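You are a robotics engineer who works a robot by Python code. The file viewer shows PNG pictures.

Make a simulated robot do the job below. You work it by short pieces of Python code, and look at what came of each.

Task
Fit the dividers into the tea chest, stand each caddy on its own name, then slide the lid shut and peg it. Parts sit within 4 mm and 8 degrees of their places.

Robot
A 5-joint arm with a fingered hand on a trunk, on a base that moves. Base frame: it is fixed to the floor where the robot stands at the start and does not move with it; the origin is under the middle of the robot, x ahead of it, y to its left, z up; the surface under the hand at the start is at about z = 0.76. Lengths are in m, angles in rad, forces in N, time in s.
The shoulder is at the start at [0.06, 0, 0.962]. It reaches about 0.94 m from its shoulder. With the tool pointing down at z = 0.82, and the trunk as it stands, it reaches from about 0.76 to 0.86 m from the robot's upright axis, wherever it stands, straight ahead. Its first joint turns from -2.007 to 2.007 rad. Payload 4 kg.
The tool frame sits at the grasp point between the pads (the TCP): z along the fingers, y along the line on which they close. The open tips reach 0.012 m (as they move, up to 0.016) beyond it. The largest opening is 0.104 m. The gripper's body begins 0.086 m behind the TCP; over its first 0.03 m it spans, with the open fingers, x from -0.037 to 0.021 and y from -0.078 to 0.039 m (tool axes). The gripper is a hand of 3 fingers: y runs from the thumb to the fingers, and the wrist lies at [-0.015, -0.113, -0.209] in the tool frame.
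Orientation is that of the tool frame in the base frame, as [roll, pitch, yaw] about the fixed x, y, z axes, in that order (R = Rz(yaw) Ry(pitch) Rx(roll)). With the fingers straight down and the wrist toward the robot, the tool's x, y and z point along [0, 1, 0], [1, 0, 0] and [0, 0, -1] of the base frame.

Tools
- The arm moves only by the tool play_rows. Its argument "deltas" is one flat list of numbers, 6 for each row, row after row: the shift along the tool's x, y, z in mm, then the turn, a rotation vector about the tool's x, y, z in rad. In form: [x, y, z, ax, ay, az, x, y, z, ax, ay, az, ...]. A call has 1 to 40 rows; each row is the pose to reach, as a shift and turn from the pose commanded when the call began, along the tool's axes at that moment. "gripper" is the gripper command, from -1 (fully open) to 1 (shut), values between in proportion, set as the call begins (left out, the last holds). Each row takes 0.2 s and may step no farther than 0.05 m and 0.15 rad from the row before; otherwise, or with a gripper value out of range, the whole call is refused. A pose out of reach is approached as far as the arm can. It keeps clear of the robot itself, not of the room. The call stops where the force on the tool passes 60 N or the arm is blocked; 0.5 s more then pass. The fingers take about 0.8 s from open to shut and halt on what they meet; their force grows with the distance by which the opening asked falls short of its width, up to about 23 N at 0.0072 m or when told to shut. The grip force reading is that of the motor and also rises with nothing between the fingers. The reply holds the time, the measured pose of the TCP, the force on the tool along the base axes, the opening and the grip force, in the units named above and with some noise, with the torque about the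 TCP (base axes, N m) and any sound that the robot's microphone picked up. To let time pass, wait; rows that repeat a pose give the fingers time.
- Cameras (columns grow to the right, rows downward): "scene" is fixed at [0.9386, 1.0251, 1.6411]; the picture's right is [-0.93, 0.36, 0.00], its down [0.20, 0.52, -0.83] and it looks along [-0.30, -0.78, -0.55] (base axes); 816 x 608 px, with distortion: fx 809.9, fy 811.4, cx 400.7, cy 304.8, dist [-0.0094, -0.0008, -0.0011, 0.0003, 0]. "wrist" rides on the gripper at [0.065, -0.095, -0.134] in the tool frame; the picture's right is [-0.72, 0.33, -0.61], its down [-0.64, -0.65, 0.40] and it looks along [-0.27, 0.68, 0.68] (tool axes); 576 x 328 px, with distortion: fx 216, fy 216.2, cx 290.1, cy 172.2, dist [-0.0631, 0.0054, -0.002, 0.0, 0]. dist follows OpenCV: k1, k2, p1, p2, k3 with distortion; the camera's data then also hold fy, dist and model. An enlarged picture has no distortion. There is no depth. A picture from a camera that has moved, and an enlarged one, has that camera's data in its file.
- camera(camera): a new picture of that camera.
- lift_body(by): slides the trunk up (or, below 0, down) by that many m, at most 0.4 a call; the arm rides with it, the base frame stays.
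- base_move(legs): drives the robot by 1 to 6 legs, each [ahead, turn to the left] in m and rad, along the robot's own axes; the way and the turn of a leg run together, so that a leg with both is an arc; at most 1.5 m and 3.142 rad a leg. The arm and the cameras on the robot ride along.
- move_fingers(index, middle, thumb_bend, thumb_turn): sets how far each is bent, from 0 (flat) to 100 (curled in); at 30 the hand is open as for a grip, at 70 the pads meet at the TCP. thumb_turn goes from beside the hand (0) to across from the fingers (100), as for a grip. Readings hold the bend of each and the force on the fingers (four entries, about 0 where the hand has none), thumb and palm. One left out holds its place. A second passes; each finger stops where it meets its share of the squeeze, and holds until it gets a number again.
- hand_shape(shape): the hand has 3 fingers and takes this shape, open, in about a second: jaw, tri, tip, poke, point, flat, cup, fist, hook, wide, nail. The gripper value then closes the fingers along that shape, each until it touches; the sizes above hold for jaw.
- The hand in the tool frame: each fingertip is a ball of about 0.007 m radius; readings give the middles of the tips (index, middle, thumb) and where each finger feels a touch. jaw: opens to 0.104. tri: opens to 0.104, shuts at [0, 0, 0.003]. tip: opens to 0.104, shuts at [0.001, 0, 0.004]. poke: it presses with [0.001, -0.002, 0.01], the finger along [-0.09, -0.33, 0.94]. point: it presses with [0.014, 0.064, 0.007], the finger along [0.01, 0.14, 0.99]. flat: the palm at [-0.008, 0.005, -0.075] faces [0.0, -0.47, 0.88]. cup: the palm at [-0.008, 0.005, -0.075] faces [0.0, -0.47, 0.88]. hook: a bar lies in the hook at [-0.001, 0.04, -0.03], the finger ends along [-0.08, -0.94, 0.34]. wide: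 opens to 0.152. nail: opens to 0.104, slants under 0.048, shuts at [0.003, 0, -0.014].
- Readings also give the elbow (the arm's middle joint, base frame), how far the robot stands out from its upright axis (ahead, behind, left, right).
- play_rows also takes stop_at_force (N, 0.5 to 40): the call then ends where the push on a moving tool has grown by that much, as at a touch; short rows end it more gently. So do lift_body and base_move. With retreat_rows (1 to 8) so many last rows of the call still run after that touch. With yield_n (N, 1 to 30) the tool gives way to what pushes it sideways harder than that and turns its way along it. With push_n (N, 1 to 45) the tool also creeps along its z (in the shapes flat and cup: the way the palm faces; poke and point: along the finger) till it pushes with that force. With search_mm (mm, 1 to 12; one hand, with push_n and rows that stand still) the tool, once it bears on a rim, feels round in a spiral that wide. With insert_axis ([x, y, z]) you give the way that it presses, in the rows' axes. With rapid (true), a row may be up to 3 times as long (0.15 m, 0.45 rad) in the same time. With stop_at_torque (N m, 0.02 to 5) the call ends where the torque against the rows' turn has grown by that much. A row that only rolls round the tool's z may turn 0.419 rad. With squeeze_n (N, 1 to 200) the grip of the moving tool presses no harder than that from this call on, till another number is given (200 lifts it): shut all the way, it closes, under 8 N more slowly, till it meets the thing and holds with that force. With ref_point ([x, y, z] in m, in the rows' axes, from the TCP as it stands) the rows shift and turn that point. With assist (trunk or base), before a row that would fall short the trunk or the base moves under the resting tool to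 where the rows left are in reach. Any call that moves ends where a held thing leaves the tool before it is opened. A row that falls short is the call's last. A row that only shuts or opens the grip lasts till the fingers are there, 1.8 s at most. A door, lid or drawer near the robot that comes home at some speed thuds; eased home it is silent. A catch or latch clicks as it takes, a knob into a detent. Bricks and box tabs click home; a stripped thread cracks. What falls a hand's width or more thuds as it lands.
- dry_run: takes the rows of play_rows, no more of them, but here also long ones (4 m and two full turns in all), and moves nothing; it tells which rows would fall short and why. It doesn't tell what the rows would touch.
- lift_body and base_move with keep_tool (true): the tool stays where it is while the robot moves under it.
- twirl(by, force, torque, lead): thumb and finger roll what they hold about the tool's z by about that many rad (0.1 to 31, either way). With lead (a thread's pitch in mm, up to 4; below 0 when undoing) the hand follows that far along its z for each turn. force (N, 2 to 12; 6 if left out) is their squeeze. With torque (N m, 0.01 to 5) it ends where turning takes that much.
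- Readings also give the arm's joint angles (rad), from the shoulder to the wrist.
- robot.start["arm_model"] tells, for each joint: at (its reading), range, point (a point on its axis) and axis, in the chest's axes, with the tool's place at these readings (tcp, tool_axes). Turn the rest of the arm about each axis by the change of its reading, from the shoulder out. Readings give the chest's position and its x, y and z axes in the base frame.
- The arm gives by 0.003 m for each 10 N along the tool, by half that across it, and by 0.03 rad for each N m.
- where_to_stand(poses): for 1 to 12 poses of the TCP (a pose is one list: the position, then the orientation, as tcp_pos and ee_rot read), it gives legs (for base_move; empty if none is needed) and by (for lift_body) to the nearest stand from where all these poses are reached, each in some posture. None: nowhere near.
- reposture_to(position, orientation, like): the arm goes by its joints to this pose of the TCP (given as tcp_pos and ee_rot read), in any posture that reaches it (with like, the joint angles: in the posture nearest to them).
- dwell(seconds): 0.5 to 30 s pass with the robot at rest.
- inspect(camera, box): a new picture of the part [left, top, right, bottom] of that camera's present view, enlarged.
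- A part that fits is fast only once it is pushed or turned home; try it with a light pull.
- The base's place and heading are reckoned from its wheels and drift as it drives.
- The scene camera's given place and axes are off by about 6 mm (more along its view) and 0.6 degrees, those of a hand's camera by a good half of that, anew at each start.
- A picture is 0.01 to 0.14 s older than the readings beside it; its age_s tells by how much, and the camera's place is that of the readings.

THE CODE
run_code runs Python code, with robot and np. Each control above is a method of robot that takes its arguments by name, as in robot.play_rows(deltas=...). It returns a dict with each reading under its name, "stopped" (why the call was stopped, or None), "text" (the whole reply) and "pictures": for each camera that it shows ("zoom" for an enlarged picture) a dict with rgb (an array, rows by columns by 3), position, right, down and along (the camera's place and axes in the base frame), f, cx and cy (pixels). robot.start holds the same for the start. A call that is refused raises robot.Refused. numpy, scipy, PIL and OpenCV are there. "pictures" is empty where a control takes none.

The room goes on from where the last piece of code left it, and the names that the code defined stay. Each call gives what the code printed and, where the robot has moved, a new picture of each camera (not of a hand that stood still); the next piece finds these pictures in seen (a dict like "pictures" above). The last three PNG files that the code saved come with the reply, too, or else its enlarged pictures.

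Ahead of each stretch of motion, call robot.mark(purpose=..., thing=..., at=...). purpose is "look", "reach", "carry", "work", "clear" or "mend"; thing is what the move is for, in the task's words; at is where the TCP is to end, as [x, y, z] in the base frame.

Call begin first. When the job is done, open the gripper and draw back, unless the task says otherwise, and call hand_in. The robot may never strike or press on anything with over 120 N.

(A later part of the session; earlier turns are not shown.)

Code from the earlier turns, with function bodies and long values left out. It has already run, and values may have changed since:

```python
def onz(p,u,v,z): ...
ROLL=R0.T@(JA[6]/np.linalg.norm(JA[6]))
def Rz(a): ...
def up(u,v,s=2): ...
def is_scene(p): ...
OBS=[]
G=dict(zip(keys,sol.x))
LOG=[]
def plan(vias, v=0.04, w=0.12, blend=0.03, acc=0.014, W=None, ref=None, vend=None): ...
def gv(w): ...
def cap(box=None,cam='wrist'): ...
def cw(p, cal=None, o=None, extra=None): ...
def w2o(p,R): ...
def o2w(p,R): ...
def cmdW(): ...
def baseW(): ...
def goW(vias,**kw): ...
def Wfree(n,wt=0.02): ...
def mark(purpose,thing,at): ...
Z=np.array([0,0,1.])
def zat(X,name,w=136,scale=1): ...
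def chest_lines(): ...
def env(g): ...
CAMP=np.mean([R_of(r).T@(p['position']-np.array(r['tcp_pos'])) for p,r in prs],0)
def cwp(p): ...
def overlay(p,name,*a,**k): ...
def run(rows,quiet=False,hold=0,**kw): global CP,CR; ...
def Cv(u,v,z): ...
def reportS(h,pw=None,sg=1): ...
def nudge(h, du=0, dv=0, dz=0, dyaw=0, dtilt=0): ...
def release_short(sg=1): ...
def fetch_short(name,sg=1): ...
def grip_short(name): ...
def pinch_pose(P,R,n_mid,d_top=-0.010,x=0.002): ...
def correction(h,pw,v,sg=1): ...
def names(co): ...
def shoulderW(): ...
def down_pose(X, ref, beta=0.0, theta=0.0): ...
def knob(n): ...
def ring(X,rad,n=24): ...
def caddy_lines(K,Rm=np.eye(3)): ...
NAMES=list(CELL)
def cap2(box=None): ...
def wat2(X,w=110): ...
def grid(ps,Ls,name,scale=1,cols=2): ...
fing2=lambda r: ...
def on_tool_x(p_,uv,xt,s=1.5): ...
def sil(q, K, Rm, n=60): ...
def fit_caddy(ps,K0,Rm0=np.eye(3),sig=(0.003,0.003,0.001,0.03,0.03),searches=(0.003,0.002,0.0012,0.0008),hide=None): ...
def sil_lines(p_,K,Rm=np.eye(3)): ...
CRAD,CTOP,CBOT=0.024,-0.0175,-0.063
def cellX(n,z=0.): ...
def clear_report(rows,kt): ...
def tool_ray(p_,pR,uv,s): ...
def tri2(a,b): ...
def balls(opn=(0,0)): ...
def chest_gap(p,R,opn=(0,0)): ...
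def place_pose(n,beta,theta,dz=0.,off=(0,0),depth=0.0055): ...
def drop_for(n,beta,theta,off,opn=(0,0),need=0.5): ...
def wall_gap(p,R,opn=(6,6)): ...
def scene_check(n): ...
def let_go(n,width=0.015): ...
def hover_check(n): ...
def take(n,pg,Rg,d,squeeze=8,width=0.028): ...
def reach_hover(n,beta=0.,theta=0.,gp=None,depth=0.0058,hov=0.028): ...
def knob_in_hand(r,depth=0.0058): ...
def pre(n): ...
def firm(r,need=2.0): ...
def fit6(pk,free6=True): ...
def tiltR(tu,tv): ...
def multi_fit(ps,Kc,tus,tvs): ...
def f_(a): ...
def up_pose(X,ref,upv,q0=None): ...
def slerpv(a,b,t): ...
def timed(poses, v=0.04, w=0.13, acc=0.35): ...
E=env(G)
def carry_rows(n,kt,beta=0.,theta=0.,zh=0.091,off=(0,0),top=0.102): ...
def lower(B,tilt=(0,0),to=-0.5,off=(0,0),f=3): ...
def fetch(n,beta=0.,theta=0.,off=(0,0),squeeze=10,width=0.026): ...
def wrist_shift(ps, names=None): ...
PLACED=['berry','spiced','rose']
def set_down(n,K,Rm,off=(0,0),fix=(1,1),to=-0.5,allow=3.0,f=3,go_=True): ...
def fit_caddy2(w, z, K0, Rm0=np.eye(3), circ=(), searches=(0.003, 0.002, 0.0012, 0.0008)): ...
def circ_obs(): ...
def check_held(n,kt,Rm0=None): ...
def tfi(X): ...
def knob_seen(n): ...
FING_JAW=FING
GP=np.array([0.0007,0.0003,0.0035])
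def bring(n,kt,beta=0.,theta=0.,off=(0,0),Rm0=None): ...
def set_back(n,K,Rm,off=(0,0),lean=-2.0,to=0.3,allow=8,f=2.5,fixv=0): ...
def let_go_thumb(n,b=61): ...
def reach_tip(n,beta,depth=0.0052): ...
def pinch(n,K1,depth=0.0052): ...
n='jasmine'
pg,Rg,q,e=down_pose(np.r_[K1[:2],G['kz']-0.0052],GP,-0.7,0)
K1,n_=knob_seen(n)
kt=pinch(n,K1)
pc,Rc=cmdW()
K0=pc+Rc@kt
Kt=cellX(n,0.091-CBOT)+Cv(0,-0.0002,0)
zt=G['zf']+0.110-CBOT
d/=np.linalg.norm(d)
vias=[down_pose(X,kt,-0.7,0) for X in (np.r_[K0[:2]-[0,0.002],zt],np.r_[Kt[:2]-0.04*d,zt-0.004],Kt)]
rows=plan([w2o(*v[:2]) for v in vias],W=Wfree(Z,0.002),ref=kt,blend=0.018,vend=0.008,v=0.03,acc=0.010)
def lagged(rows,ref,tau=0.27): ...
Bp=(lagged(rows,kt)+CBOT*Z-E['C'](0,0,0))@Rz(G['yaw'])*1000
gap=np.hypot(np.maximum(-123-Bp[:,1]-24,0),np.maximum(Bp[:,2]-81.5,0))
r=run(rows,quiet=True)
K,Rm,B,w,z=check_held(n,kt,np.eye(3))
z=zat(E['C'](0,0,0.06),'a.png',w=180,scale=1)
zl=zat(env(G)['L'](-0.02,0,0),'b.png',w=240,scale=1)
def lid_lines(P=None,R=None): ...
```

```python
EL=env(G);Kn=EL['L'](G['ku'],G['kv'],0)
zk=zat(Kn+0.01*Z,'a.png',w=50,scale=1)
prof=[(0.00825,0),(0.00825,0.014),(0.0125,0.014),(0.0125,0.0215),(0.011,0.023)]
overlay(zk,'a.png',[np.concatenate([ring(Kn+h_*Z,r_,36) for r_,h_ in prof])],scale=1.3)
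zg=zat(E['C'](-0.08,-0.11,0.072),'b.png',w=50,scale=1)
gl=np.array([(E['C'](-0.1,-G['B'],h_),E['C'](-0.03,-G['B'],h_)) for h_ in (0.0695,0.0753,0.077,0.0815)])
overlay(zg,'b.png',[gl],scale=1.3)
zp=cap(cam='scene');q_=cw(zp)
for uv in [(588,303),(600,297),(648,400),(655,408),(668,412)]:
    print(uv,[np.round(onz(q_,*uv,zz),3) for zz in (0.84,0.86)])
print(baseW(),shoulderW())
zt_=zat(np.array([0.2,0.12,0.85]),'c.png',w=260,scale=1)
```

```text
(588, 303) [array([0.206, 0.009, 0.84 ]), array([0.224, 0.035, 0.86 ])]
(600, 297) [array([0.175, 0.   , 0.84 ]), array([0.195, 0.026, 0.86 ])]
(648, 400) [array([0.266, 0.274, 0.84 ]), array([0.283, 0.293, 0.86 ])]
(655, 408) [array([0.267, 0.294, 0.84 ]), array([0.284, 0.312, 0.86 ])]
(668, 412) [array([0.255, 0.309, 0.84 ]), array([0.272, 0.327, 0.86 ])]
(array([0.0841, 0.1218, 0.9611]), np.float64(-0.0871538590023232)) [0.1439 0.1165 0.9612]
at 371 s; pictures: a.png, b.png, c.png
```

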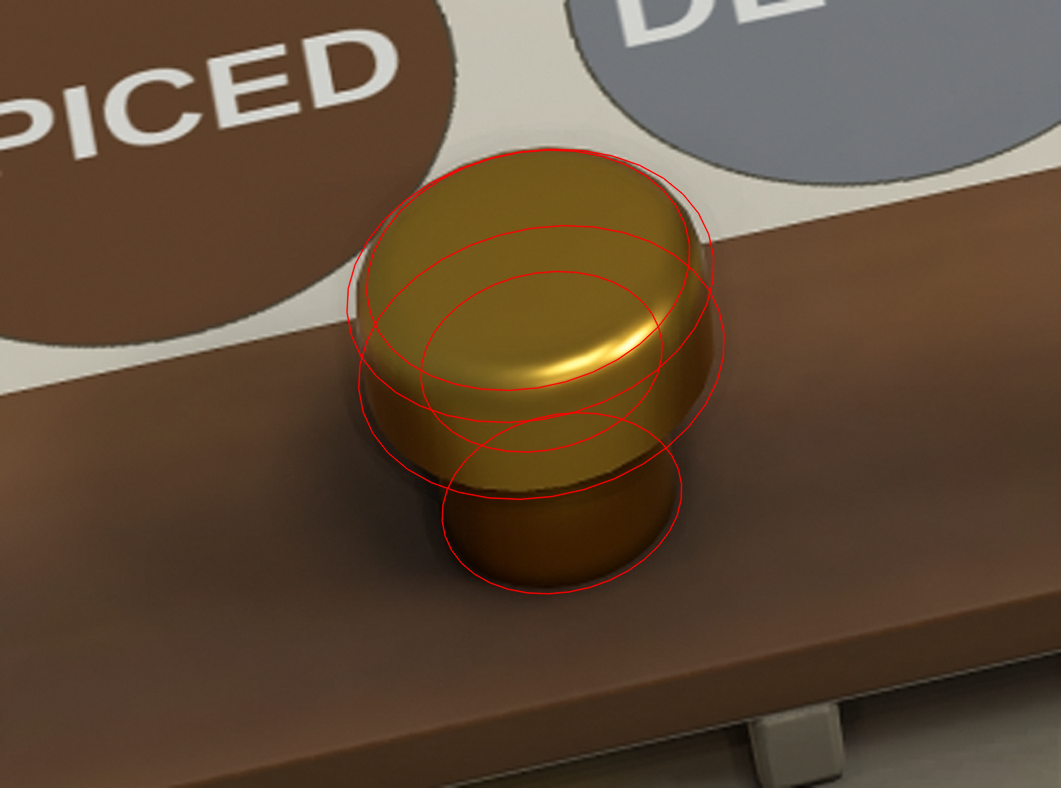

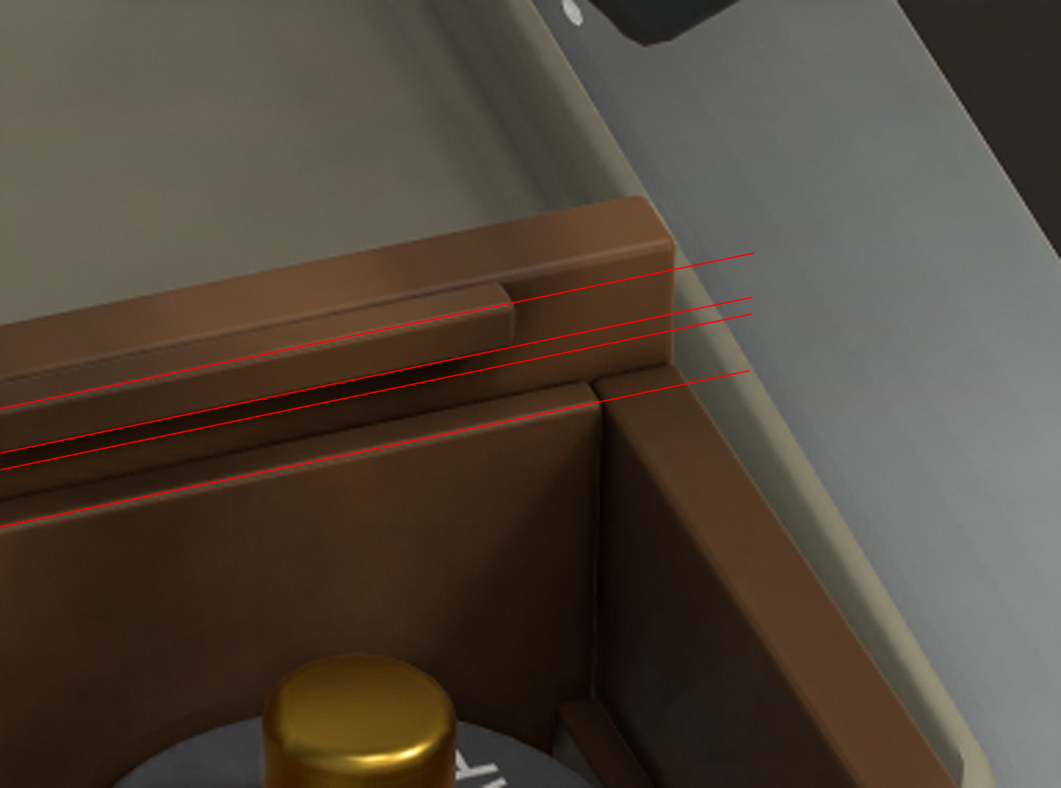

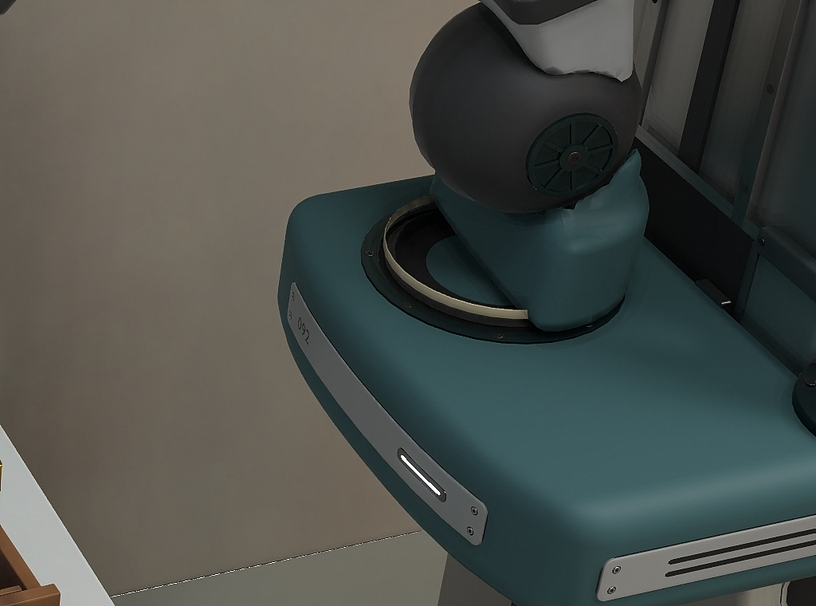

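```python
z1=zat(EL['L'](-0.105,-0.11,-0.005),'a.png',w=70,scale=1.3)
z2=zat(EL['L'](0.09,-0.12,-0.005),'b.png',w=70,scale=1.3)
old=[];seen_=set()
for o in OBS:
    p_=o[0]
    if not is_scene(p_) and id(p_) not in seen_ and 'L(' in o[3]:
        seen_.add(id(p_));old.append(p_)
for i,p_ in enumerate(old): print(i,np.round(cwp(p_)['position'],3),round(p_['f']),p_.get('ep'))
```

```text
0 [0.458 0.075 1.241] 313 0
1 [0.665 0.036 1.133] 234 1
2 [ 0.747 -0.047  0.931] 421 2
3 [ 0.707 -0.044  1.041] 339 2
4 [0.536 0.281 1.04 ] 633 3
5 [0.523 0.26  1.03 ] 633 4
6 [ 0.692 -0.035  1.007] 322 5
7 [ 0.571 -0.04   1.027] 329 5
8 [0.471 0.297 1.027] 577 6
9 [ 0.597 -0.02   1.112] 581 9
at 371 s; pictures: a.png, b.png
```

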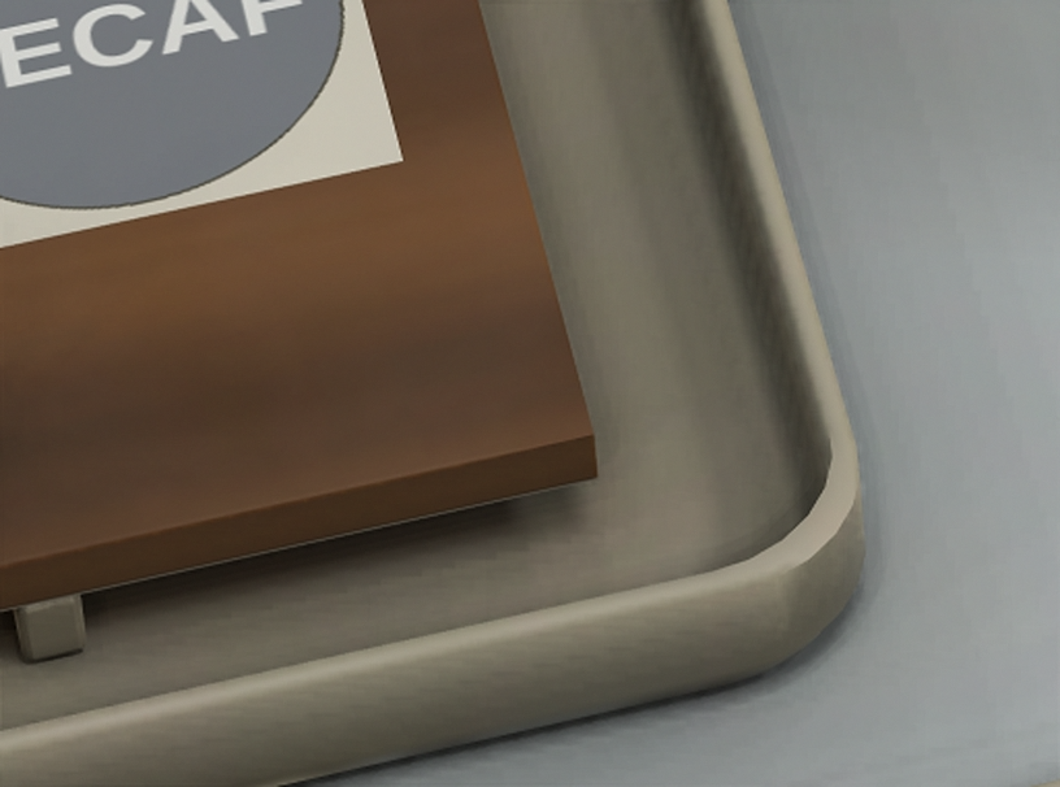

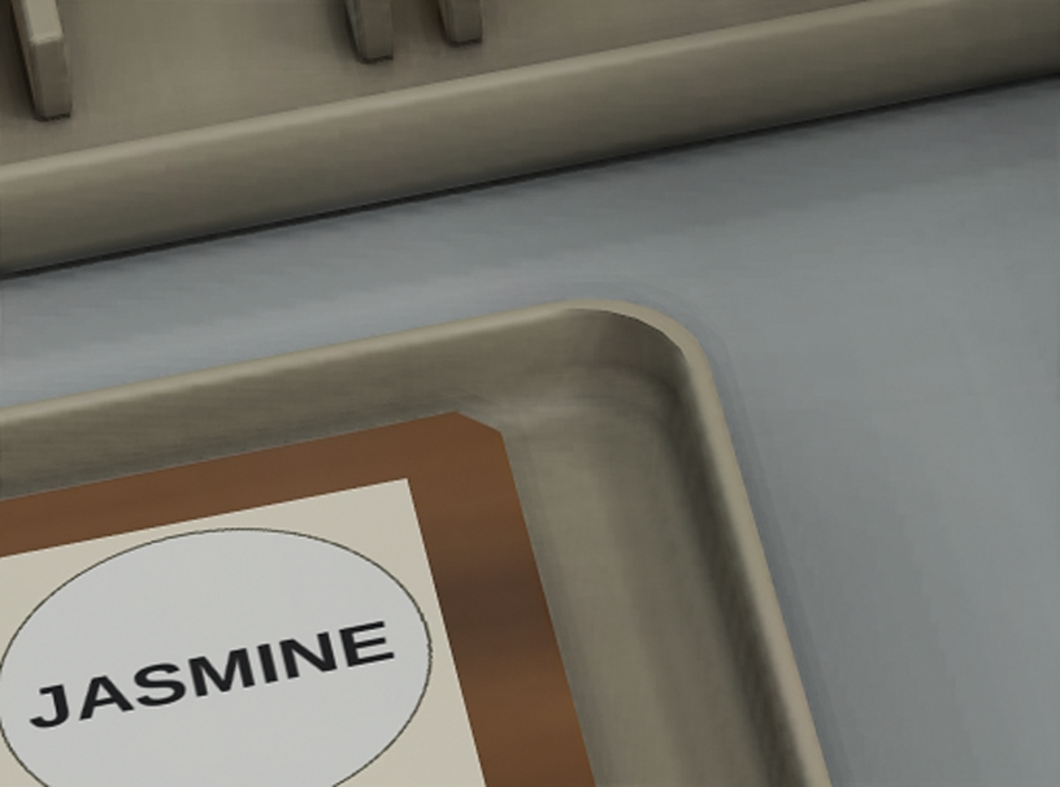

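```python
qs=cw(z1)
def on_lid_plane(q,uv,s,zz): X=onz(q,*up(*uv,s),zz);return Rz(-G['lyaw'])@(X-EL['L'](0,0,0))
# crest of the near rim (along v) and of the robot-side rim (along u), for trial heights
for zz in (0.770,0.773,0.776):
    print(zz,np.round(on_lid_plane(qs,(400,652),1.3,zz)*1000,1),np.round(on_lid_plane(qs,(775,210),1.3,zz)*1000,1),np.round(on_lid_plane(cw(z2),(300,353),1.3,zz)*1000,1))
def rim_lines(zz):
    a=on_lid_plane(qs,(400,652),1.3,zz)[0];b=on_lid_plane(qs,(775,210),1.3,zz)[1];c=on_lid_plane(cw(z2),(300,353),1.3,zz)[0];h_=zz-G['lz']
    return np.array([(EL['L'](a,-0.11,h_),EL['L'](a,0.11,h_)),(EL['L'](-0.11,b,h_),EL['L'](0.08,b,h_)),(EL['L'](c,-0.11,h_),EL['L'](c,0.11,h_))])
overlay(old[2],'a.png',[rim_lines(0.770),rim_lines(0.776),lid_lines()],scale=2.4)
overlay(old[4],'b.png',[rim_lines(0.770),rim_lines(0.776),lid_lines()],scale=2.4)
```

```text
0.77 [-128.   -93.1   -9.1] [ -84.4 -137.4   -9.1] [111.1 -96.7  -9.1]
0.773 [-130.7  -92.8   -6.1] [ -87.2 -137.    -6.1] [107.6 -96.4  -6.1]
0.776 [-133.4  -92.5   -3.1] [ -90.1 -136.6   -3.1] [104.1 -96.1  -3.1]
at 371 s; pictures: a.png, b.png
```

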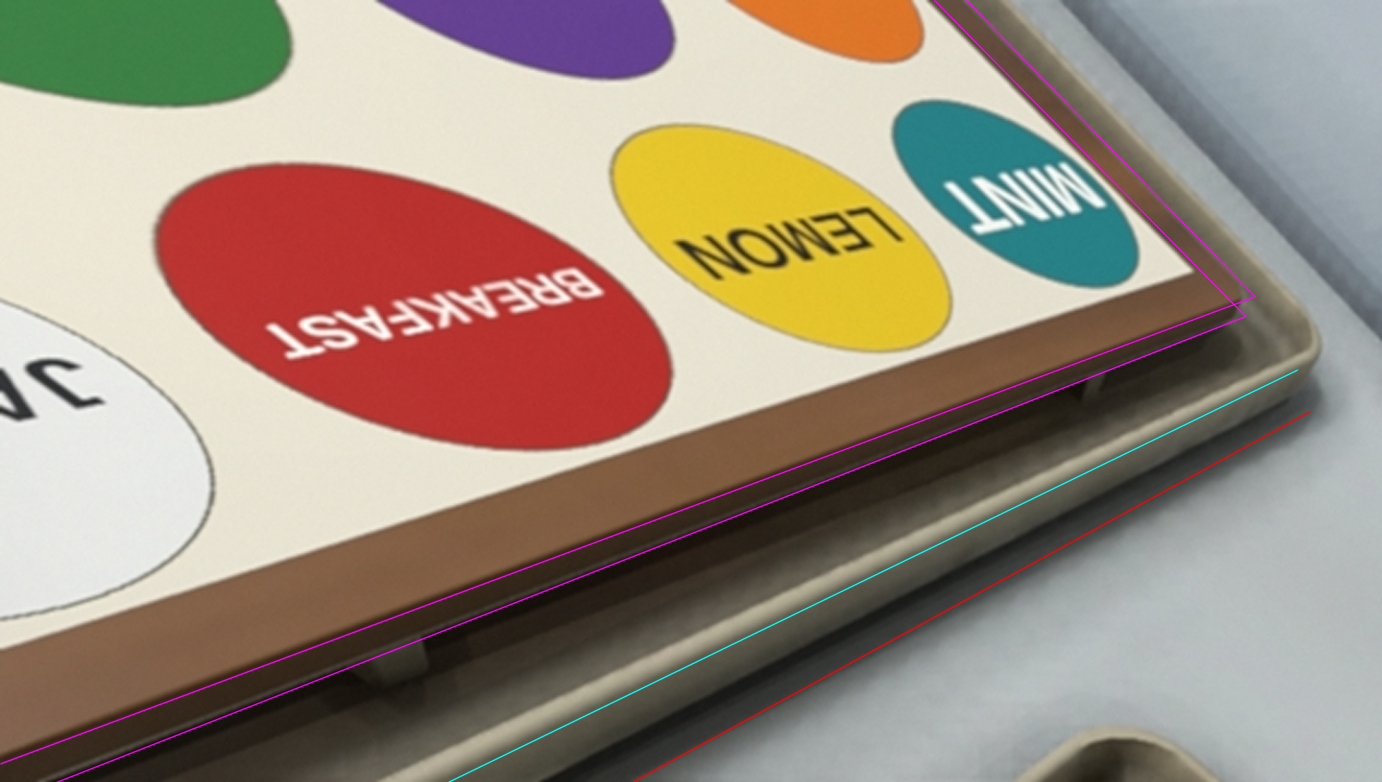

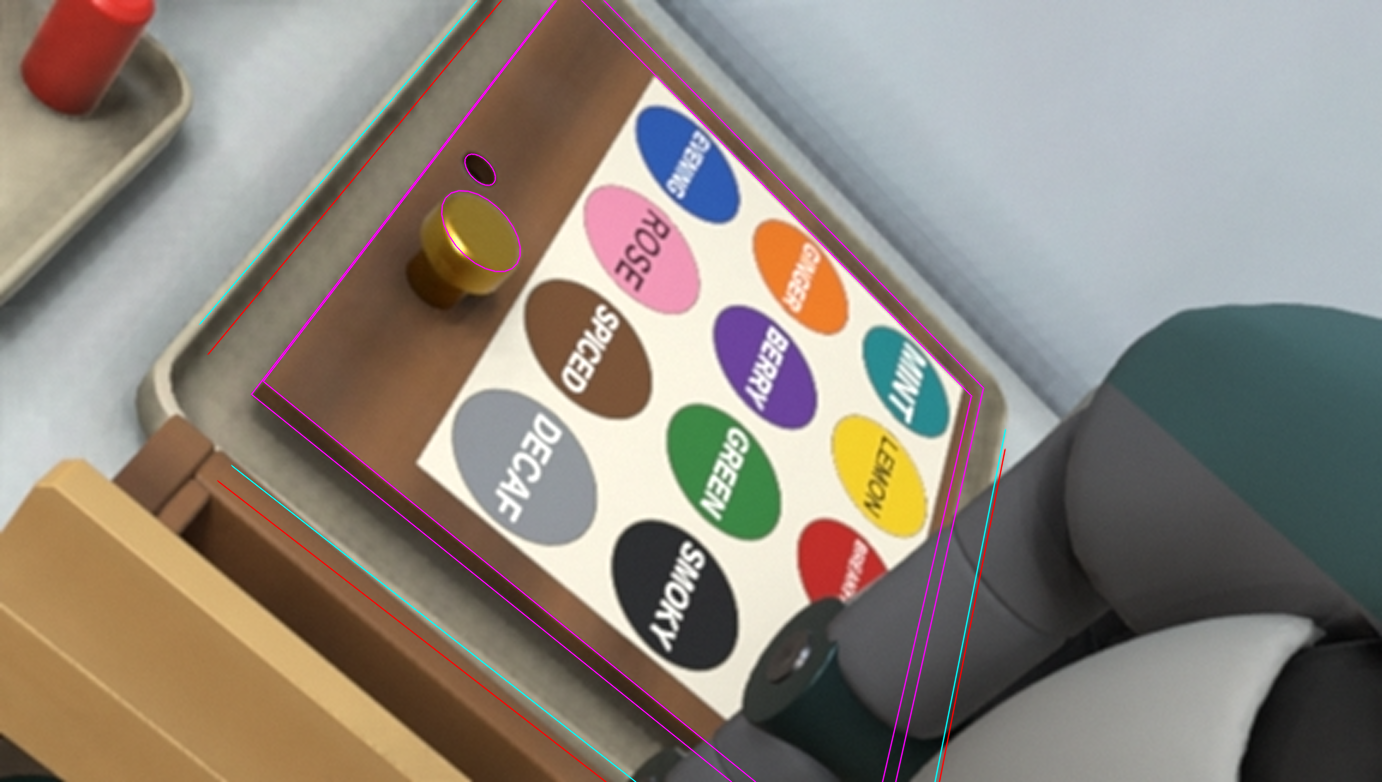

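```python
q2=cwp(old[2])
for uv in [(428,638),(372,660),(1104,374),(1088,380)]:
    X=onz(q2,*up(*uv,2.4),G['lz']-G['lt']);print(np.round(Rz(-G['lyaw'])@(X-EL['L'](0,0,0))*1000,1))
for uv in [(18,608),(82,595)]: print(np.round(on_lid_plane(qs,uv,1.3,G['lz']-G['lt'])*1000,1))
for uv in [(455,411),(501,432)]: print('chamfer',np.round(on_lid_plane(cw(z2),uv,1.3,G['lz'])*1000,1))
import collections
Fz=collections.defaultdict(list)
for r_ in LOG:
    f=r_.get('finger forces');
    if not f: continue
    held=f[4]>2.5;hz=r_['tcp_pos'][2]>0.84
    key=('held ' if held else 'empty ')+r_.get('shape','')+(' early' if r_['clock']<172 else ' late')
    if hz and abs(r_['wrist_force'][2])<2.5: Fz[key].append(r_['wrist_force'][2])
for k_,v_ in Fz.items(): print(k_,len(v_),round(np.mean(v_),2),round(np.std(v_)/len(v_)**.5,2))
try:
    import mujoco;print('mujoco')
except Exception as e_: print(e_)
```

```text
[ 87.  -60.   -5.8]
[ 87.  -65.9  -5.8]
[87.3 62.8 -5.8]
[87.2 58.  -5.8]
[-115.7  -60.    -5.8]
[-115.9  -65.9   -5.8]
chamfer [  86.4 -110.1    0. ]
chamfer [  81.7 -114.2   -0. ]
empty fingers early 7 -0.34 0.27
empty jaw early 8 -0.13 0.15
held jaw early 13 -0.41 0.13
empty nail early 4 0.32 0.14
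held fingers early 10 -0.15 0.17
empty fingers late 4 0.3 0.13
empty jaw late 10 -0.26 0.11
held jaw late 10 -0.46 0.16
empty tip late 1 0.0 0.0
held tip late 5 -0.52 0.1
mujoco
at 371 s; pictures: none, as the robot has not moved
```

```python
import inspect as _i
from PIL import Image
r_=robot.camera(camera='scene');im_=r_['pictures']['scene']['rgb']
Image.fromarray(im_).resize((1632,1216),Image.LANCZOS).save('sc_now.png')
print(G)
```

```text
{'cx': np.float64(0.5722878447382809), 'cy': np.float64(0.13303312866703892), 'yaw': np.float64(-0.04524588573661681), 'zf': np.float64(0.7721138009321333), 'p': np.float64(0.05683376316822397), 'A': np.float64(0.08314213398927273), 'B': np.float64(0.1116652121081688), 't': np.float64(0.0033675642540588083), 'w': np.float64(0.00781649311378246), 's': np.float64(0.006985310271815197), 'Hl': np.float64(0.06949089562919333), 'H': np.float64(0.08145980123383997), 'Hs': np.float64(0.0396849594953227), 'Ul': np.float64(0.07855952041078233), 'fb': np.float64(0.00745416824609752), 'bu': np.float64(-0.10467527016303387), 'bv': np.float64(-4.899500218926429e-05), 'bz': np.float64(0.07000822772346817), 'rho': np.float64(0.024000000000000035), 'lx': np.float64(0.883030727333299), 'ly': np.float64(0.12069282039535871), 'lyaw': np.float64(-1.6573114276825955), 'lz': np.float64(0.779103097902599), 'lp': np.float64(0.05280371839642889), 'lB': np.float64(0.11418690680134735), 'lF': np.float64(-0.11555182166148908), 'lK': np.float64(0.08682050471011908), 'lt': np.float64(0.005793654443367538), 'hu': np.float64(-0.10434395832592573), 'hv': np.float64(-0.00024603815136435087), 'ku': np.float64(-0.097809138005937), 'kv': np.float64(-0.04996205607515136), 'kh': np.float64(0.022945725995793677), 'dz': np.float64(0.8044590163046819), 'dh': np.float64(0.0392555488432602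), 'dyaw': np.float64(-0.08529272001686389), 'kz': 0.8283, 'pegz': np.float64(0.8043387973983992), 'L1x': np.float64(0.8329067680001289), 'L1y': np.float64(-0.15278029931820217), 'L2x': np.float64(0.787429830680142), 'L2y': np.float64(-0.14890157622143463), 'S1x': np.float64(0.7439606766284073), 'S1y': np.float64(-0.11729855380511257), 'S2x': np.float64(0.6982123274826666), 'S2y': np.float64(-0.11332730452870513), 'S3x': np.float64(0.6526395307233005), 'S3y': np.float64(-0.10924857376491463), 'lenL': np.float64(0.22799895362627068), 'lenS': np.float64(0.1710835966124159), 'eveningx': np.float64(0.7708181951178176), 'eveningy': np.float64(-0.3299480862975909), 'smokyx': np.float64(0.6974197776870427), 'smokyy': np.float64(-0.3014151386139461), 'decafx': np.float64(0.5306127499104325), 'decafy': np.float64(-0.21152997578786029), 'mintx': np.float64(0.5960886607895156), 'minty': np.float64(-0.29129007029693615), 'breakfastx': np.float64(0.5058741125359889), 'breakfasty': np.float64(-0.31060983945658527), 'greenx': np.float64(0.44125177476031696), 'greeny': np.float64(-0.3332330511788961), 'rosex': np.float64(0.4698163288833908), 'rosey': np.float64(-0.2319339037225516), 'berryx': np.float64(0.4568842833089307), 'berryy': np.float64(-0.12824641047623989), 'spicedx': np.float64(0.5303880826531056), 'spicedy': np.float64(-0.14104560525476406), 'lemonx': np.float64(0.609159401013858), 'lemony': np.float64(-0.17141849046147614), 'gingerx': np.float64(0.553300512502903), 'gingery': np.float64(-0.06740206648752031), 'jasminex': np.float64(0.49635954244844277), 'jasminey': np.float64(-0.022367313880587665), 'pegx': np.float64(0.7289176344898085), 'pegy': np.float64(-0.24764116480879947), 'td': np.float64(0.004533838324014214), 'sw': np.float64(0.006237934440021786), 'hm': np.float64(0.019731862923279424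), 'ch': np.float64(0.001248198512864226), 'h1x': np.float64(-0.032562636440126747), 'h1y': np.float64(0.0005847118514612908), 'h1z': np.float64(-0.004144305092613745), 'h1a': np.float64(0.03088103320398141), 'h1b': np.float64(0.022274332723039473), 'h1c': np.float64(0.03732622191527761), 'h2x': np.float64(-0.032631849226147716), 'h2y': np.float64(-0.0005603755855789974), 'h2z': np.float64(-0.005190349962076568), 'h2a': np.float64(-0.03722805569254781), 'h2b': np.float64(0.05663296961115995), 'h2c': np.float64(-0.04691526093032281), 'h3x': np.float64(-0.03047733757653676), 'h3y': np.float64(-0.0012264970625085613), 'h3z': np.float64(-0.0038342135911018315), 'h3a': np.float64(-5.865471762164698e-22), 'h3b': np.float64(3.224984879308819e-22), 'h3c': np.float64(-1.466611038139095e-21), 'h4x': np.float64(-0.032952046912505716), 'h4y': np.float64(-0.00041918655363021626), 'h4z': np.float64(-0.003862825460965734), 'h4a': np.float64(0.0026117911865425197), 'h4b': np.float64(-0.014850895072012394), 'h4c': np.float64(0.026624712710838657), 'h5x': np.float64(-0.032960845388044384), 'h5y': np.float64(0.0016171974860600086), 'h5z': np.float64(-0.0026524450985638353), 'h5a': np.float64(0.02224771697471807), 'h5b': np.float64(0.025155603519028357), 'h5c': np.float64(0.053342843121258816), 's1x': np.float64(0.000601365822912741), 's1y': np.float64(0.0022422032379379583), 's1z': np.float64(-0.013051950086134823), 's1a': 0, 's1b': 0, 's1c': 0, 's1bx': np.float64(0.000601365822912741), 's1by': np.float64(0.0034401844891828823), 's1bz': np.float64(-0.013954635480757803), 's1ba': 0, 's1bb': 0, 's1bc': 0, 's1cx': np.float64(0.0015092758977762262), 's1cy': np.float64(0.0033239497417011593), 's1cz': np.float64(-0.01355033428134844), 's1ca': np.float64(-0.004219018754361298), 's1cb': np.float64(-0.03753319712574837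), 's1cc': np.float64(0.015248893160730987), 'f1x': np.float64(-0.0010952617858243981), 'f1y': np.float64(0.035322242063623305), 'f1z': np.float64(0.0348826589920631), 'f1a': np.float64(0.09385889546096413), 'f1b': np.float64(-0.07655115718161595), 'f1c': np.float64(-0.009231518173070653), 'f2x': np.float64(0.00378832606796885), 'f2y': np.float64(0.0015210168293008103), 'f2z': np.float64(-0.012077791626903579), 'f2a': 0, 'f2b': 0, 'f2c': 0, 'f3x': np.float64(0.0021249957309789915), 'f3y': np.float64(0.002192643357246709), 'f3z': np.float64(-0.013918559078005379), 'f3a': np.float64(-0.021763865229874717), 'f3b': np.float64(-0.04050419540759148), 'f3c': np.float64(-0.012033155877546796), 'f4x': np.float64(0.0031907677566871675), 'f4y': np.float64(0.0020934957810480343), 'f4z': np.float64(-0.01402672491279656), 'f4a': np.float64(-0.02364120721805586), 'f4b': np.float64(0.005512143795117538), 'f4c': np.float64(-0.00641585076294502), 'f5x': np.float64(0.002816356214107946), 'f5y': np.float64(0.0021304939279046635), 'f5z': np.float64(-0.01395014912165873), 'f5a': 0, 'f5b': 0, 'f5c': 0, 'g1x': np.float64(0.0014576849218565038), 'g1y': np.float64(0.001519203842185969), 'g1z': np.float64(-0.013128053710475335), 'g1a': 0, 'g1b': 0, 'g1c': 0, 'g2x': np.float64(-0.00011115812874227659), 'g2y': np.float64(0.003949870412909543), 'g2z': np.float64(-0.01457654038962629), 'g2a': np.float64(0.004122582656797665), 'g2b': np.float64(-0.0018471617564893511), 'g2c': np.float64(-0.027085975699147783), 'g3x': np.float64(-5.545443163650418e-05), 'g3y': np.float64(0.00395065798358581), 'g3z': np.float64(-0.01453166606796673), 'g3a': np.float64(0.0014895679903829005), 'g3b': np.float64(0.0033159909665878506), 'g3c': np.float64(-0.000792697334512446)}
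at 371 s; pictures: sc_now.png
```

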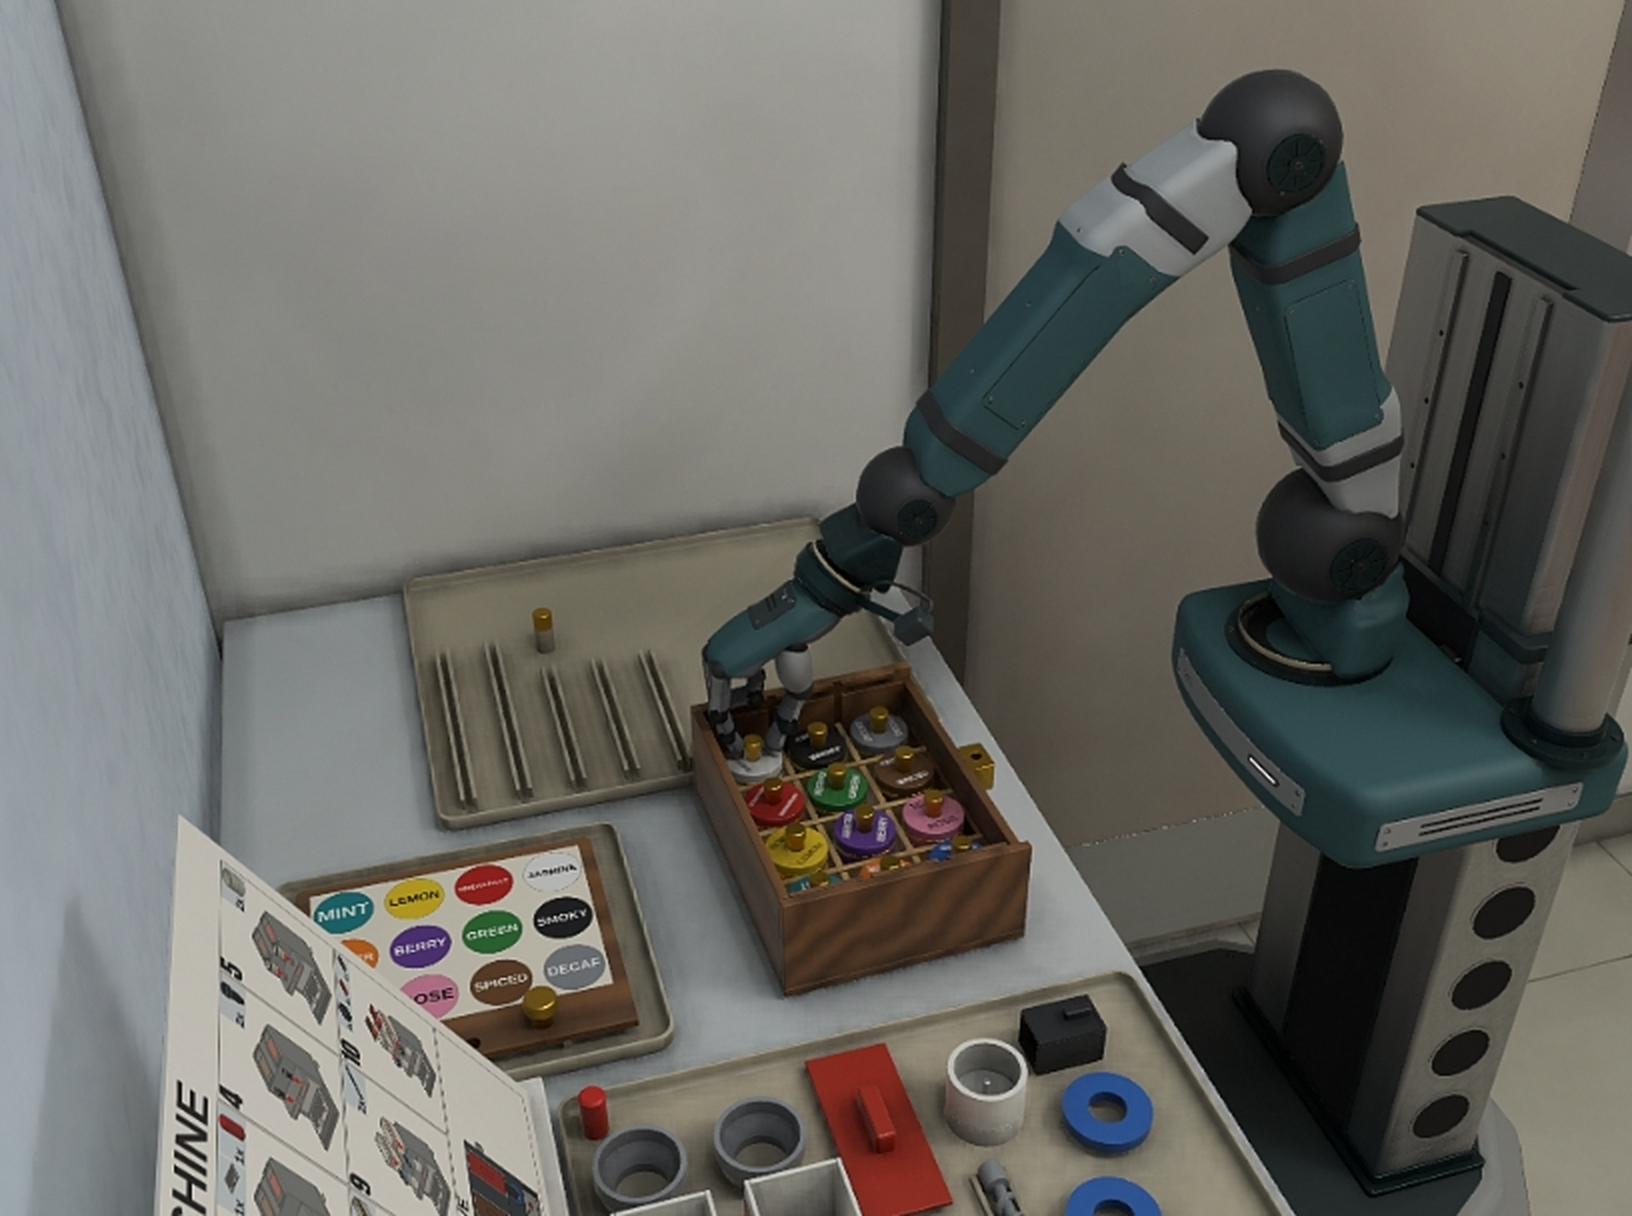

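```python
for l in LOG:
    if l.get('shape') in ('jaw','tri') and l.get('finger_force',0)>8:
        print(l['clock'],l['shape'],l['grip_width'],l['finger_force'],l['finger forces'],l['bend'],np.round(np.array(l['fingertips'])*1000,1).tolist())
print(sorted({l.get('shape') for l in LOG if l.get('shape')}))
print([ (l['clock'],l['shape'],l['grip_width'],np.round(np.array(l['fingertips'])*1000,1).tolist()) for l in LOG if l.get('shape')=='jaw' and l.get('finger_force',0)<3][:25])
print(FING_JAW)
print(ROLL,CAMP)
```

```text
22.2 jaw 0.0 23.2 [17.5, 7.1, 0.1, 0.0, 21.8, 0.1] [69.0, 70.0, 70.0, 100.0] [[5.3, 6.2, 5.4], [-12.4, 7.2, 4.2], [-0.3, -7.7, 3.0]]
24.0 jaw 0.0 23.6 [15.8, 7.3, 0.0, 0.0, 23.2, 0.1] [69.0, 70.0, 70.0, 100.0] [[6.9, 5.2, 4.1], [-11.6, 6.6, 3.8], [-0.3, -7.7, 3.0]]
25.5 jaw 0.0 22.8 [15.7, 7.4, 0.0, 0.1, 23.1, 0.1] [70.0, 70.0, 70.0, 100.0] [[6.9, 5.2, 4.1], [-11.6, 6.6, 3.8], [-0.3, -7.7, 3.0]]
27.9 jaw 0.0 22.7 [15.9, 7.4, 0.1, 0.1, 23.4, 0.0] [68.0, 70.0, 69.0, 100.0] [[6.4, 4.7, 5.2], [-13.6, 5.1, 4.6], [-0.3, -7.7, 3.0]]
29.4 jaw 0.0 23.1 [16.0, 7.4, 0.1, 0.0, 23.4, 0.0] [68.0, 70.0, 69.0, 100.0] [[6.4, 4.7, 5.2], [-13.6, 5.1, 4.6], [-0.3, -7.7, 3.0]]
31.1 jaw 0.0 23.2 [15.2, 7.9, 0.0, 0.0, 23.0, 0.1] [68.0, 70.0, 69.0, 100.0] [[5.3, 4.5, 5.2], [-8.9, 5.2, 4.0], [-0.3, -7.7, 3.0]]
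33.3 jaw 0.0 22.7 [15.5, 7.4, 0.0, 0.0, 22.8, 0.1] [68.0, 70.0, 69.0, 100.0] [[5.3, 4.5, 5.2], [-10.1, 5.6, 3.7], [-0.3, -7.7, 3.0]]
34.4 jaw 0.0 22.6 [15.4, 7.4, 0.0, 0.0, 22.8, 0.0] [68.0, 70.0, 69.0, 100.0] [[5.3, 4.5, 5.2], [-10.1, 5.6, 3.7], [-0.3, -7.7, 3.0]]
35.9 jaw 0.0 23.1 [15.4, 7.4, 0.1, 0.1, 22.7, 0.0] [68.0, 70.0, 69.0, 100.0] [[5.3, 4.5, 5.2], [-10.1, 5.6, 3.7], [-0.3, -7.7, 3.0]]
37.6 jaw 0.0 22.5 [15.3, 7.4, 0.0, 0.0, 22.8, 0.0] [68.0, 70.0, 69.0, 100.0] [[5.3, 4.5, 5.2], [-10.1, 5.6, 3.7], [-0.3, -7.7, 3.0]]
38.9 jaw 0.0 23.3 [15.3, 7.6, 0.1, 0.0, 22.9, 0.1] [68.0, 70.0, 69.0, 100.0] [[5.3, 4.5, 5.2], [-10.1, 5.6, 3.7], [-0.3, -7.7, 3.0]]
47.1 jaw 0.0008 22.9 [14.0, 5.6, 0.0, 0.1, 18.2, 0.0] [70.0, 70.0, 69.0, 100.0] [[7.6, 6.0, 4.3], [-10.8, 6.1, 3.2], [2.2, -7.8, 1.9]]
49.7 jaw 0.0002 22.9 [15.9, 6.1, 0.1, 0.0, 22.0, 0.0] [70.0, 70.0, 69.0, 100.0] [[5.5, 5.1, 4.3], [-11.8, 6.2, 3.5], [0.3, -8.4, 1.9]]
57.2 jaw 0.0002 22.3 [15.6, 6.1, 0.0, 0.0, 21.7, 0.0] [70.0, 70.0, 69.0, 100.0] [[5.5, 5.1, 4.3], [-10.8, 7.0, 4.7], [-0.8, -8.0, 1.8]]
58.7 jaw 0.0002 23.3 [16.8, 6.6, 0.0, 0.1, 23.4, 0.1] [70.0, 70.0, 69.0, 100.0] [[5.5, 5.1, 4.3], [-10.8, 7.0, 4.7], [0.0, -8.4, 1.8]]
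60.7 jaw 0.0002 22.9 [16.8, 6.6, 0.0, 0.1, 23.3, 0.0] [70.0, 70.0, 69.0, 100.0] [[5.5, 5.1, 4.3], [-10.8, 7.0, 4.7], [0.0, -8.4, 1.8]]
62.4 jaw 0.0002 22.7 [15.8, 5.9, 0.0, 0.1, 22.0, 0.0] [70.0, 70.0, 69.0, 100.0] [[5.0, 4.6, 4.2], [-10.8, 7.0, 4.7], [0.0, -8.4, 1.8]]
63.9 jaw 0.0002 23.3 [16.0, 6.8, 0.0, 0.0, 22.8, 0.1] [70.0, 70.0, 69.0, 100.0] [[5.0, 4.6, 4.2], [-10.8, 7.0, 4.7], [0.0, -8.4, 1.8]]
64.9 jaw 0.0002 22.9 [16.0, 6.9, 0.0, 0.0, 22.1, 0.0] [70.0, 70.0, 69.0, 100.0] [[6.4, 4.3, 4.3], [-10.8, 7.0, 4.7], [0.0, -8.4, 1.8]]
68.9 jaw 0.0013 22.9 [17.0, 7.5, 0.0, 0.1, 20.8, 0.1] [70.0, 70.0, 70.0, 100.0] [[9.3, 6.6, 3.4], [-9.7, 7.6, 4.9], [1.3, -6.8, 1.2]]
70.2 jaw 0.0011 22.9 [17.2, 6.7, 0.0, 0.1, 21.8, 0.0] [70.0, 70.0, 69.0, 100.0] [[9.3, 6.6, 3.4], [-9.7, 7.6, 4.9], [1.3, -6.8, 1.2]]
178.4 jaw 0.0084 9.9 [5.4, 4.5, 0.1, 0.1, 8.4, 0.0] [70.0, 67.0, 66.0, 100.0] [[5.5, 9.3, 4.2], [-10.9, 9.8, 3.6], [0.8, -13.1, 2.6]]
182.2 jaw 0.0078 9.6 [4.7, 4.9, 0.0, 0.0, 8.0, 0.1] [69.0, 67.0, 66.0, 100.0] [[6.7, 7.8, 4.0], [-10.9, 9.8, 3.6], [-0.6, -11.8, 2.9]]
184.6 jaw 0.0076 10.0 [4.6, 5.1, 0.0, 0.1, 8.4, 0.1] [69.0, 68.0, 66.0, 100.0] [[6.7, 7.8, 4.0], [-10.9, 9.8, 3.6], [0.7, -12.5, 2.0]]
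195.1 jaw 0.0059 8.5 [3.5, 4.2, 0.0, 0.0, 7.5, 0.1] [69.0, 69.0, 66.0, 100.0] [[6.3, 8.4, 3.5], [-11.5, 8.0, 3.8], [-0.2, -12.8, 3.4]]
208.5 jaw 0.0057 8.3 [3.4, 5.2, 0.0, 0.1, 6.6, 0.0] [70.0, 67.0, 66.0, 100.0] [[6.6, 6.2, 3.9], [-11.4, 10.2, 6.0], [0.2, -13.4, 3.1]]
223.0 jaw 0.0091 9.0 [3.3, 11.2, 0.0, 0.0, 7.0, 0.1] [70.0, 70.0, 66.0, 100.0] [[5.8, 6.8, 3.5], [-10.6, 8.4, 1.6], [1.9, -12.1, 3.0]]
224.8 jaw 0.0077 9.1 [3.1, 5.7, 0.0, 0.0, 5.4, 0.1] [71.0, 69.0, 67.0, 100.0] [[6.0, 6.7, 1.7], [-10.8, 8.5, 2.8], [1.9, -9.1, 2.1]]
229.0 jaw 0.0048 8.5 [1.4, 4.9, 0.0, 0.0, 3.3, 0.0] [70.0, 68.0, 68.0, 100.0] [[5.7, 6.0, 3.5], [-10.9, 10.3, 3.7], [1.1, -9.3, 2.8]]
234.8 jaw 0.0053 10.4 [5.5, 3.8, 0.0, 0.1, 7.5, 0.0] [68.0, 66.0, 68.0, 100.0] [[5.2, 9.4, 4.1], [-11.5, 10.8, 4.0], [-0.2, -11.4, 2.5]]
238.0 jaw 0.0052 9.6 [5.6, 7.5, 0.1, 0.0, 9.6, 0.0] [70.0, 66.0, 68.0, 100.0] [[7.1, 8.5, 4.3], [-10.5, 11.4, 5.1], [-0.2, -11.4, 2.5]]
243.2 jaw 0.0047 9.6 [6.0, 7.3, 0.0, 0.0, 9.4, 0.0] [70.0, 67.0, 67.0, 100.0] [[6.2, 6.5, 3.2], [-11.6, 11.0, 4.2], [0.0, -11.8, 2.7]]
253.8 jaw 0.0073 8.5 [5.3, 3.5, 0.1, 0.0, 7.5, 0.1] [67.0, 68.0, 67.0, 100.0] [[5.4, 11.2, 3.8], [-11.7, 9.9, 3.9], [0.1, -12.1, 3.0]]
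258.7 jaw 0.0082 8.7 [5.8, 5.2, 0.1, 0.1, 8.3, 0.0] [68.0, 68.0, 66.0, 100.0] [[5.4, 11.2, 3.8], [-10.8, 8.6, 4.1], [0.1, -12.1, 3.0]]
267.0 jaw 0.005 9.0 [3.8, 5.4, 0.0, 0.0, 8.6, 0.0] [69.0, 68.0, 66.0, 100.0] [[5.8, 7.9, 3.0], [-10.7, 9.5, 4.3], [0.2, -12.9, 3.5]]
271.1 jaw 0.006 9.2 [4.9, 6.7, 0.1, 0.0, 8.7, 0.0] [70.0, 68.0, 66.0, 100.0] [[5.8, 7.9, 3.0], [-10.6, 9.5, 3.6], [0.2, -12.9, 3.5]]
284.2 jaw 0.0068 8.4 [6.2, 3.7, 0.1, 0.1, 7.6, 0.0] [69.0, 69.0, 66.0, 100.0] [[5.7, 9.2, 3.4], [-10.5, 7.3, 4.4], [-1.3, -13.1, 3.4]]
288.5 jaw 0.0068 8.9 [6.9, 4.1, 0.0, 0.0, 8.2, 0.0] [69.0, 69.0, 66.0, 100.0] [[5.7, 9.2, 3.4], [-10.5, 7.3, 4.4], [-1.3, -13.1, 3.4]]
300.5 jaw 0.006 9.2 [4.6, 5.1, 0.0, 0.1, 8.6, 0.1] [70.0, 68.0, 67.0, 100.0] [[6.9, 8.6, 3.3], [-10.7, 9.5, 4.6], [-0.1, -12.9, 2.9]]
304.7 jaw 0.0059 9.1 [4.0, 5.6, 0.1, 0.0, 8.8, 0.1] [69.0, 68.0, 67.0, 100.0] [[5.7, 8.5, 2.8], [-11.7, 8.3, 4.8], [-0.1, -11.5, 2.8]]
['fingers', 'jaw', 'nail', 'tip']
[(8.1, 'jaw', 0.0256, [[6.6, 20.3, 4.5], [-11.0, 20.2, 3.6], [0.4, -21.2, 3.1]]), (8.1, 'jaw', 0.0256, [[6.6, 20.3, 4.5], [-11.0, 20.2, 3.6], [0.4, -21.2, 3.1]]), (17.9, 'jaw', 0.0256, [[6.6, 20.3, 4.5], [-11.0, 20.2, 3.6], [0.4, -21.2, 3.1]]), (20.7, 'jaw', 0.0242, [[5.4, 18.3, 3.4], [-10.9, 19.4, 3.7], [0.5, -19.8, 2.6]]), (40.1, 'jaw', 0.0156, [[6.2, 14.1, 4.1], [-11.1, 14.6, 3.1], [1.0, -14.9, 3.0]]), (42.0, 'jaw', 0.0159, [[6.1, 13.9, 4.7], [-11.1, 14.6, 3.1], [1.0, -14.9, 3.0]]), (43.8, 'jaw', 0.0159, [[6.1, 13.9, 4.7], [-11.1, 14.6, 3.1], [1.0, -14.9, 3.0]]), (45.5, 'jaw', 0.0229, [[5.9, 18.1, 3.4], [-11.5, 18.0, 3.4], [0.2, -19.9, 2.5]]), (66.0, 'jaw', 0.0156, [[6.9, 15.0, 3.8], [-11.0, 14.4, 4.2], [0.5, -14.7, 3.5]]), (67.5, 'jaw', 0.0169, [[6.0, 15.4, 4.3], [-11.0, 15.6, 4.0], [0.4, -15.9, 3.0]]), (72.0, 'jaw',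 0.0151, [[6.0, 14.2, 3.5], [-9.6, 14.0, 4.5], [0.3, -15.0, 3.4]]), (74.7, 'jaw', 0.0152, [[6.0, 14.2, 3.5], [-11.5, 14.2, 3.7], [0.3, -15.0, 3.4]]), (76.8, 'jaw', 0.0152, [[6.0, 14.2, 3.5], [-11.5, 14.2, 3.7], [0.3, -15.0, 3.4]]), (87.5, 'jaw', 0.0152, [[6.0, 14.2, 3.5], [-11.5, 14.2, 3.7], [0.3, -15.0, 3.4]]), (174.6, 'jaw', 0.0915, [[6.1, 55.0, 4.1], [-11.1, 52.2, 3.8], [-0.5, -56.7, 2.1]]), (185.7, 'jaw', 0.0156, [[5.6, 13.6, 4.1], [-10.9, 15.2, 3.6], [1.2, -15.2, 3.1]]), (188.7, 'jaw', 0.0159, [[5.8, 14.6, 4.3], [-10.9, 15.2, 3.6], [0.5, -15.1, 3.6]]), (189.9, 'jaw', 0.029, [[5.9, 21.0, 3.8], [-11.0, 21.6, 3.4], [0.1, -22.2, 3.3]]), (198.7, 'jaw', 0.0146, [[5.5, 14.9, 4.3], [-11.6, 14.4, 4.4], [-0.2, -16.0, 2.8]]), (201.9, 'jaw', 0.014, [[5.9, 15.3, 4.2], [-11.6, 14.4, 4.4], [-0.3, -15.3, 2.8]]), (203.0, 'jaw', 0.0269, [[6.0, 19.9, 3.9], [-11.2, 21.0, 4.1], [0.8, -22.9, 3.1]]), (212.4, 'jaw', 0.0148, [[6.1, 12.4, 4.1], [-11.3, 14.9, 3.6], [0.2, -16.0, 3.1]]), (216.0, 'jaw', 0.0147, [[5.7, 14.5, 3.9], [-11.3, 14.9, 3.6], [0.2, -16.0, 3.1]]), (217.1, 'jaw', 0.0275, [[5.7, 20.5, 4.2], [-10.8, 21.2, 4.5], [-1.0, -21.2, 3.3]]), (230.2, 'jaw', 0.0319, [[6.5, 21.8, 4.1], [-11.8, 21.7, 3.3], [0.0, -22.5, 2.1]])]
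[[((6.3, 8.3, 4.0), 7), ((7, 16.8, -9), 7), ((9.5, 25.5, -32), 7.7), ((10, 31, -75), 9)], [((-10.9, 9.8, 3.6), 7), ((-11, 25.6, -3), 7), ((-11.5, 39.4, -29.5), 7.7), ((-11, 31, -75), 9)], [((0, -12.3, 2.6), 8), ((0, -23.5, -16), 8.5), ((0, -34, -47), 11), ((0, -25, -85), 17)]]
[-0.      0.6018  0.7987] [ 0.0663 -0.0934 -0.1347]
at 371 s; pictures: none, as the robot has not moved
```

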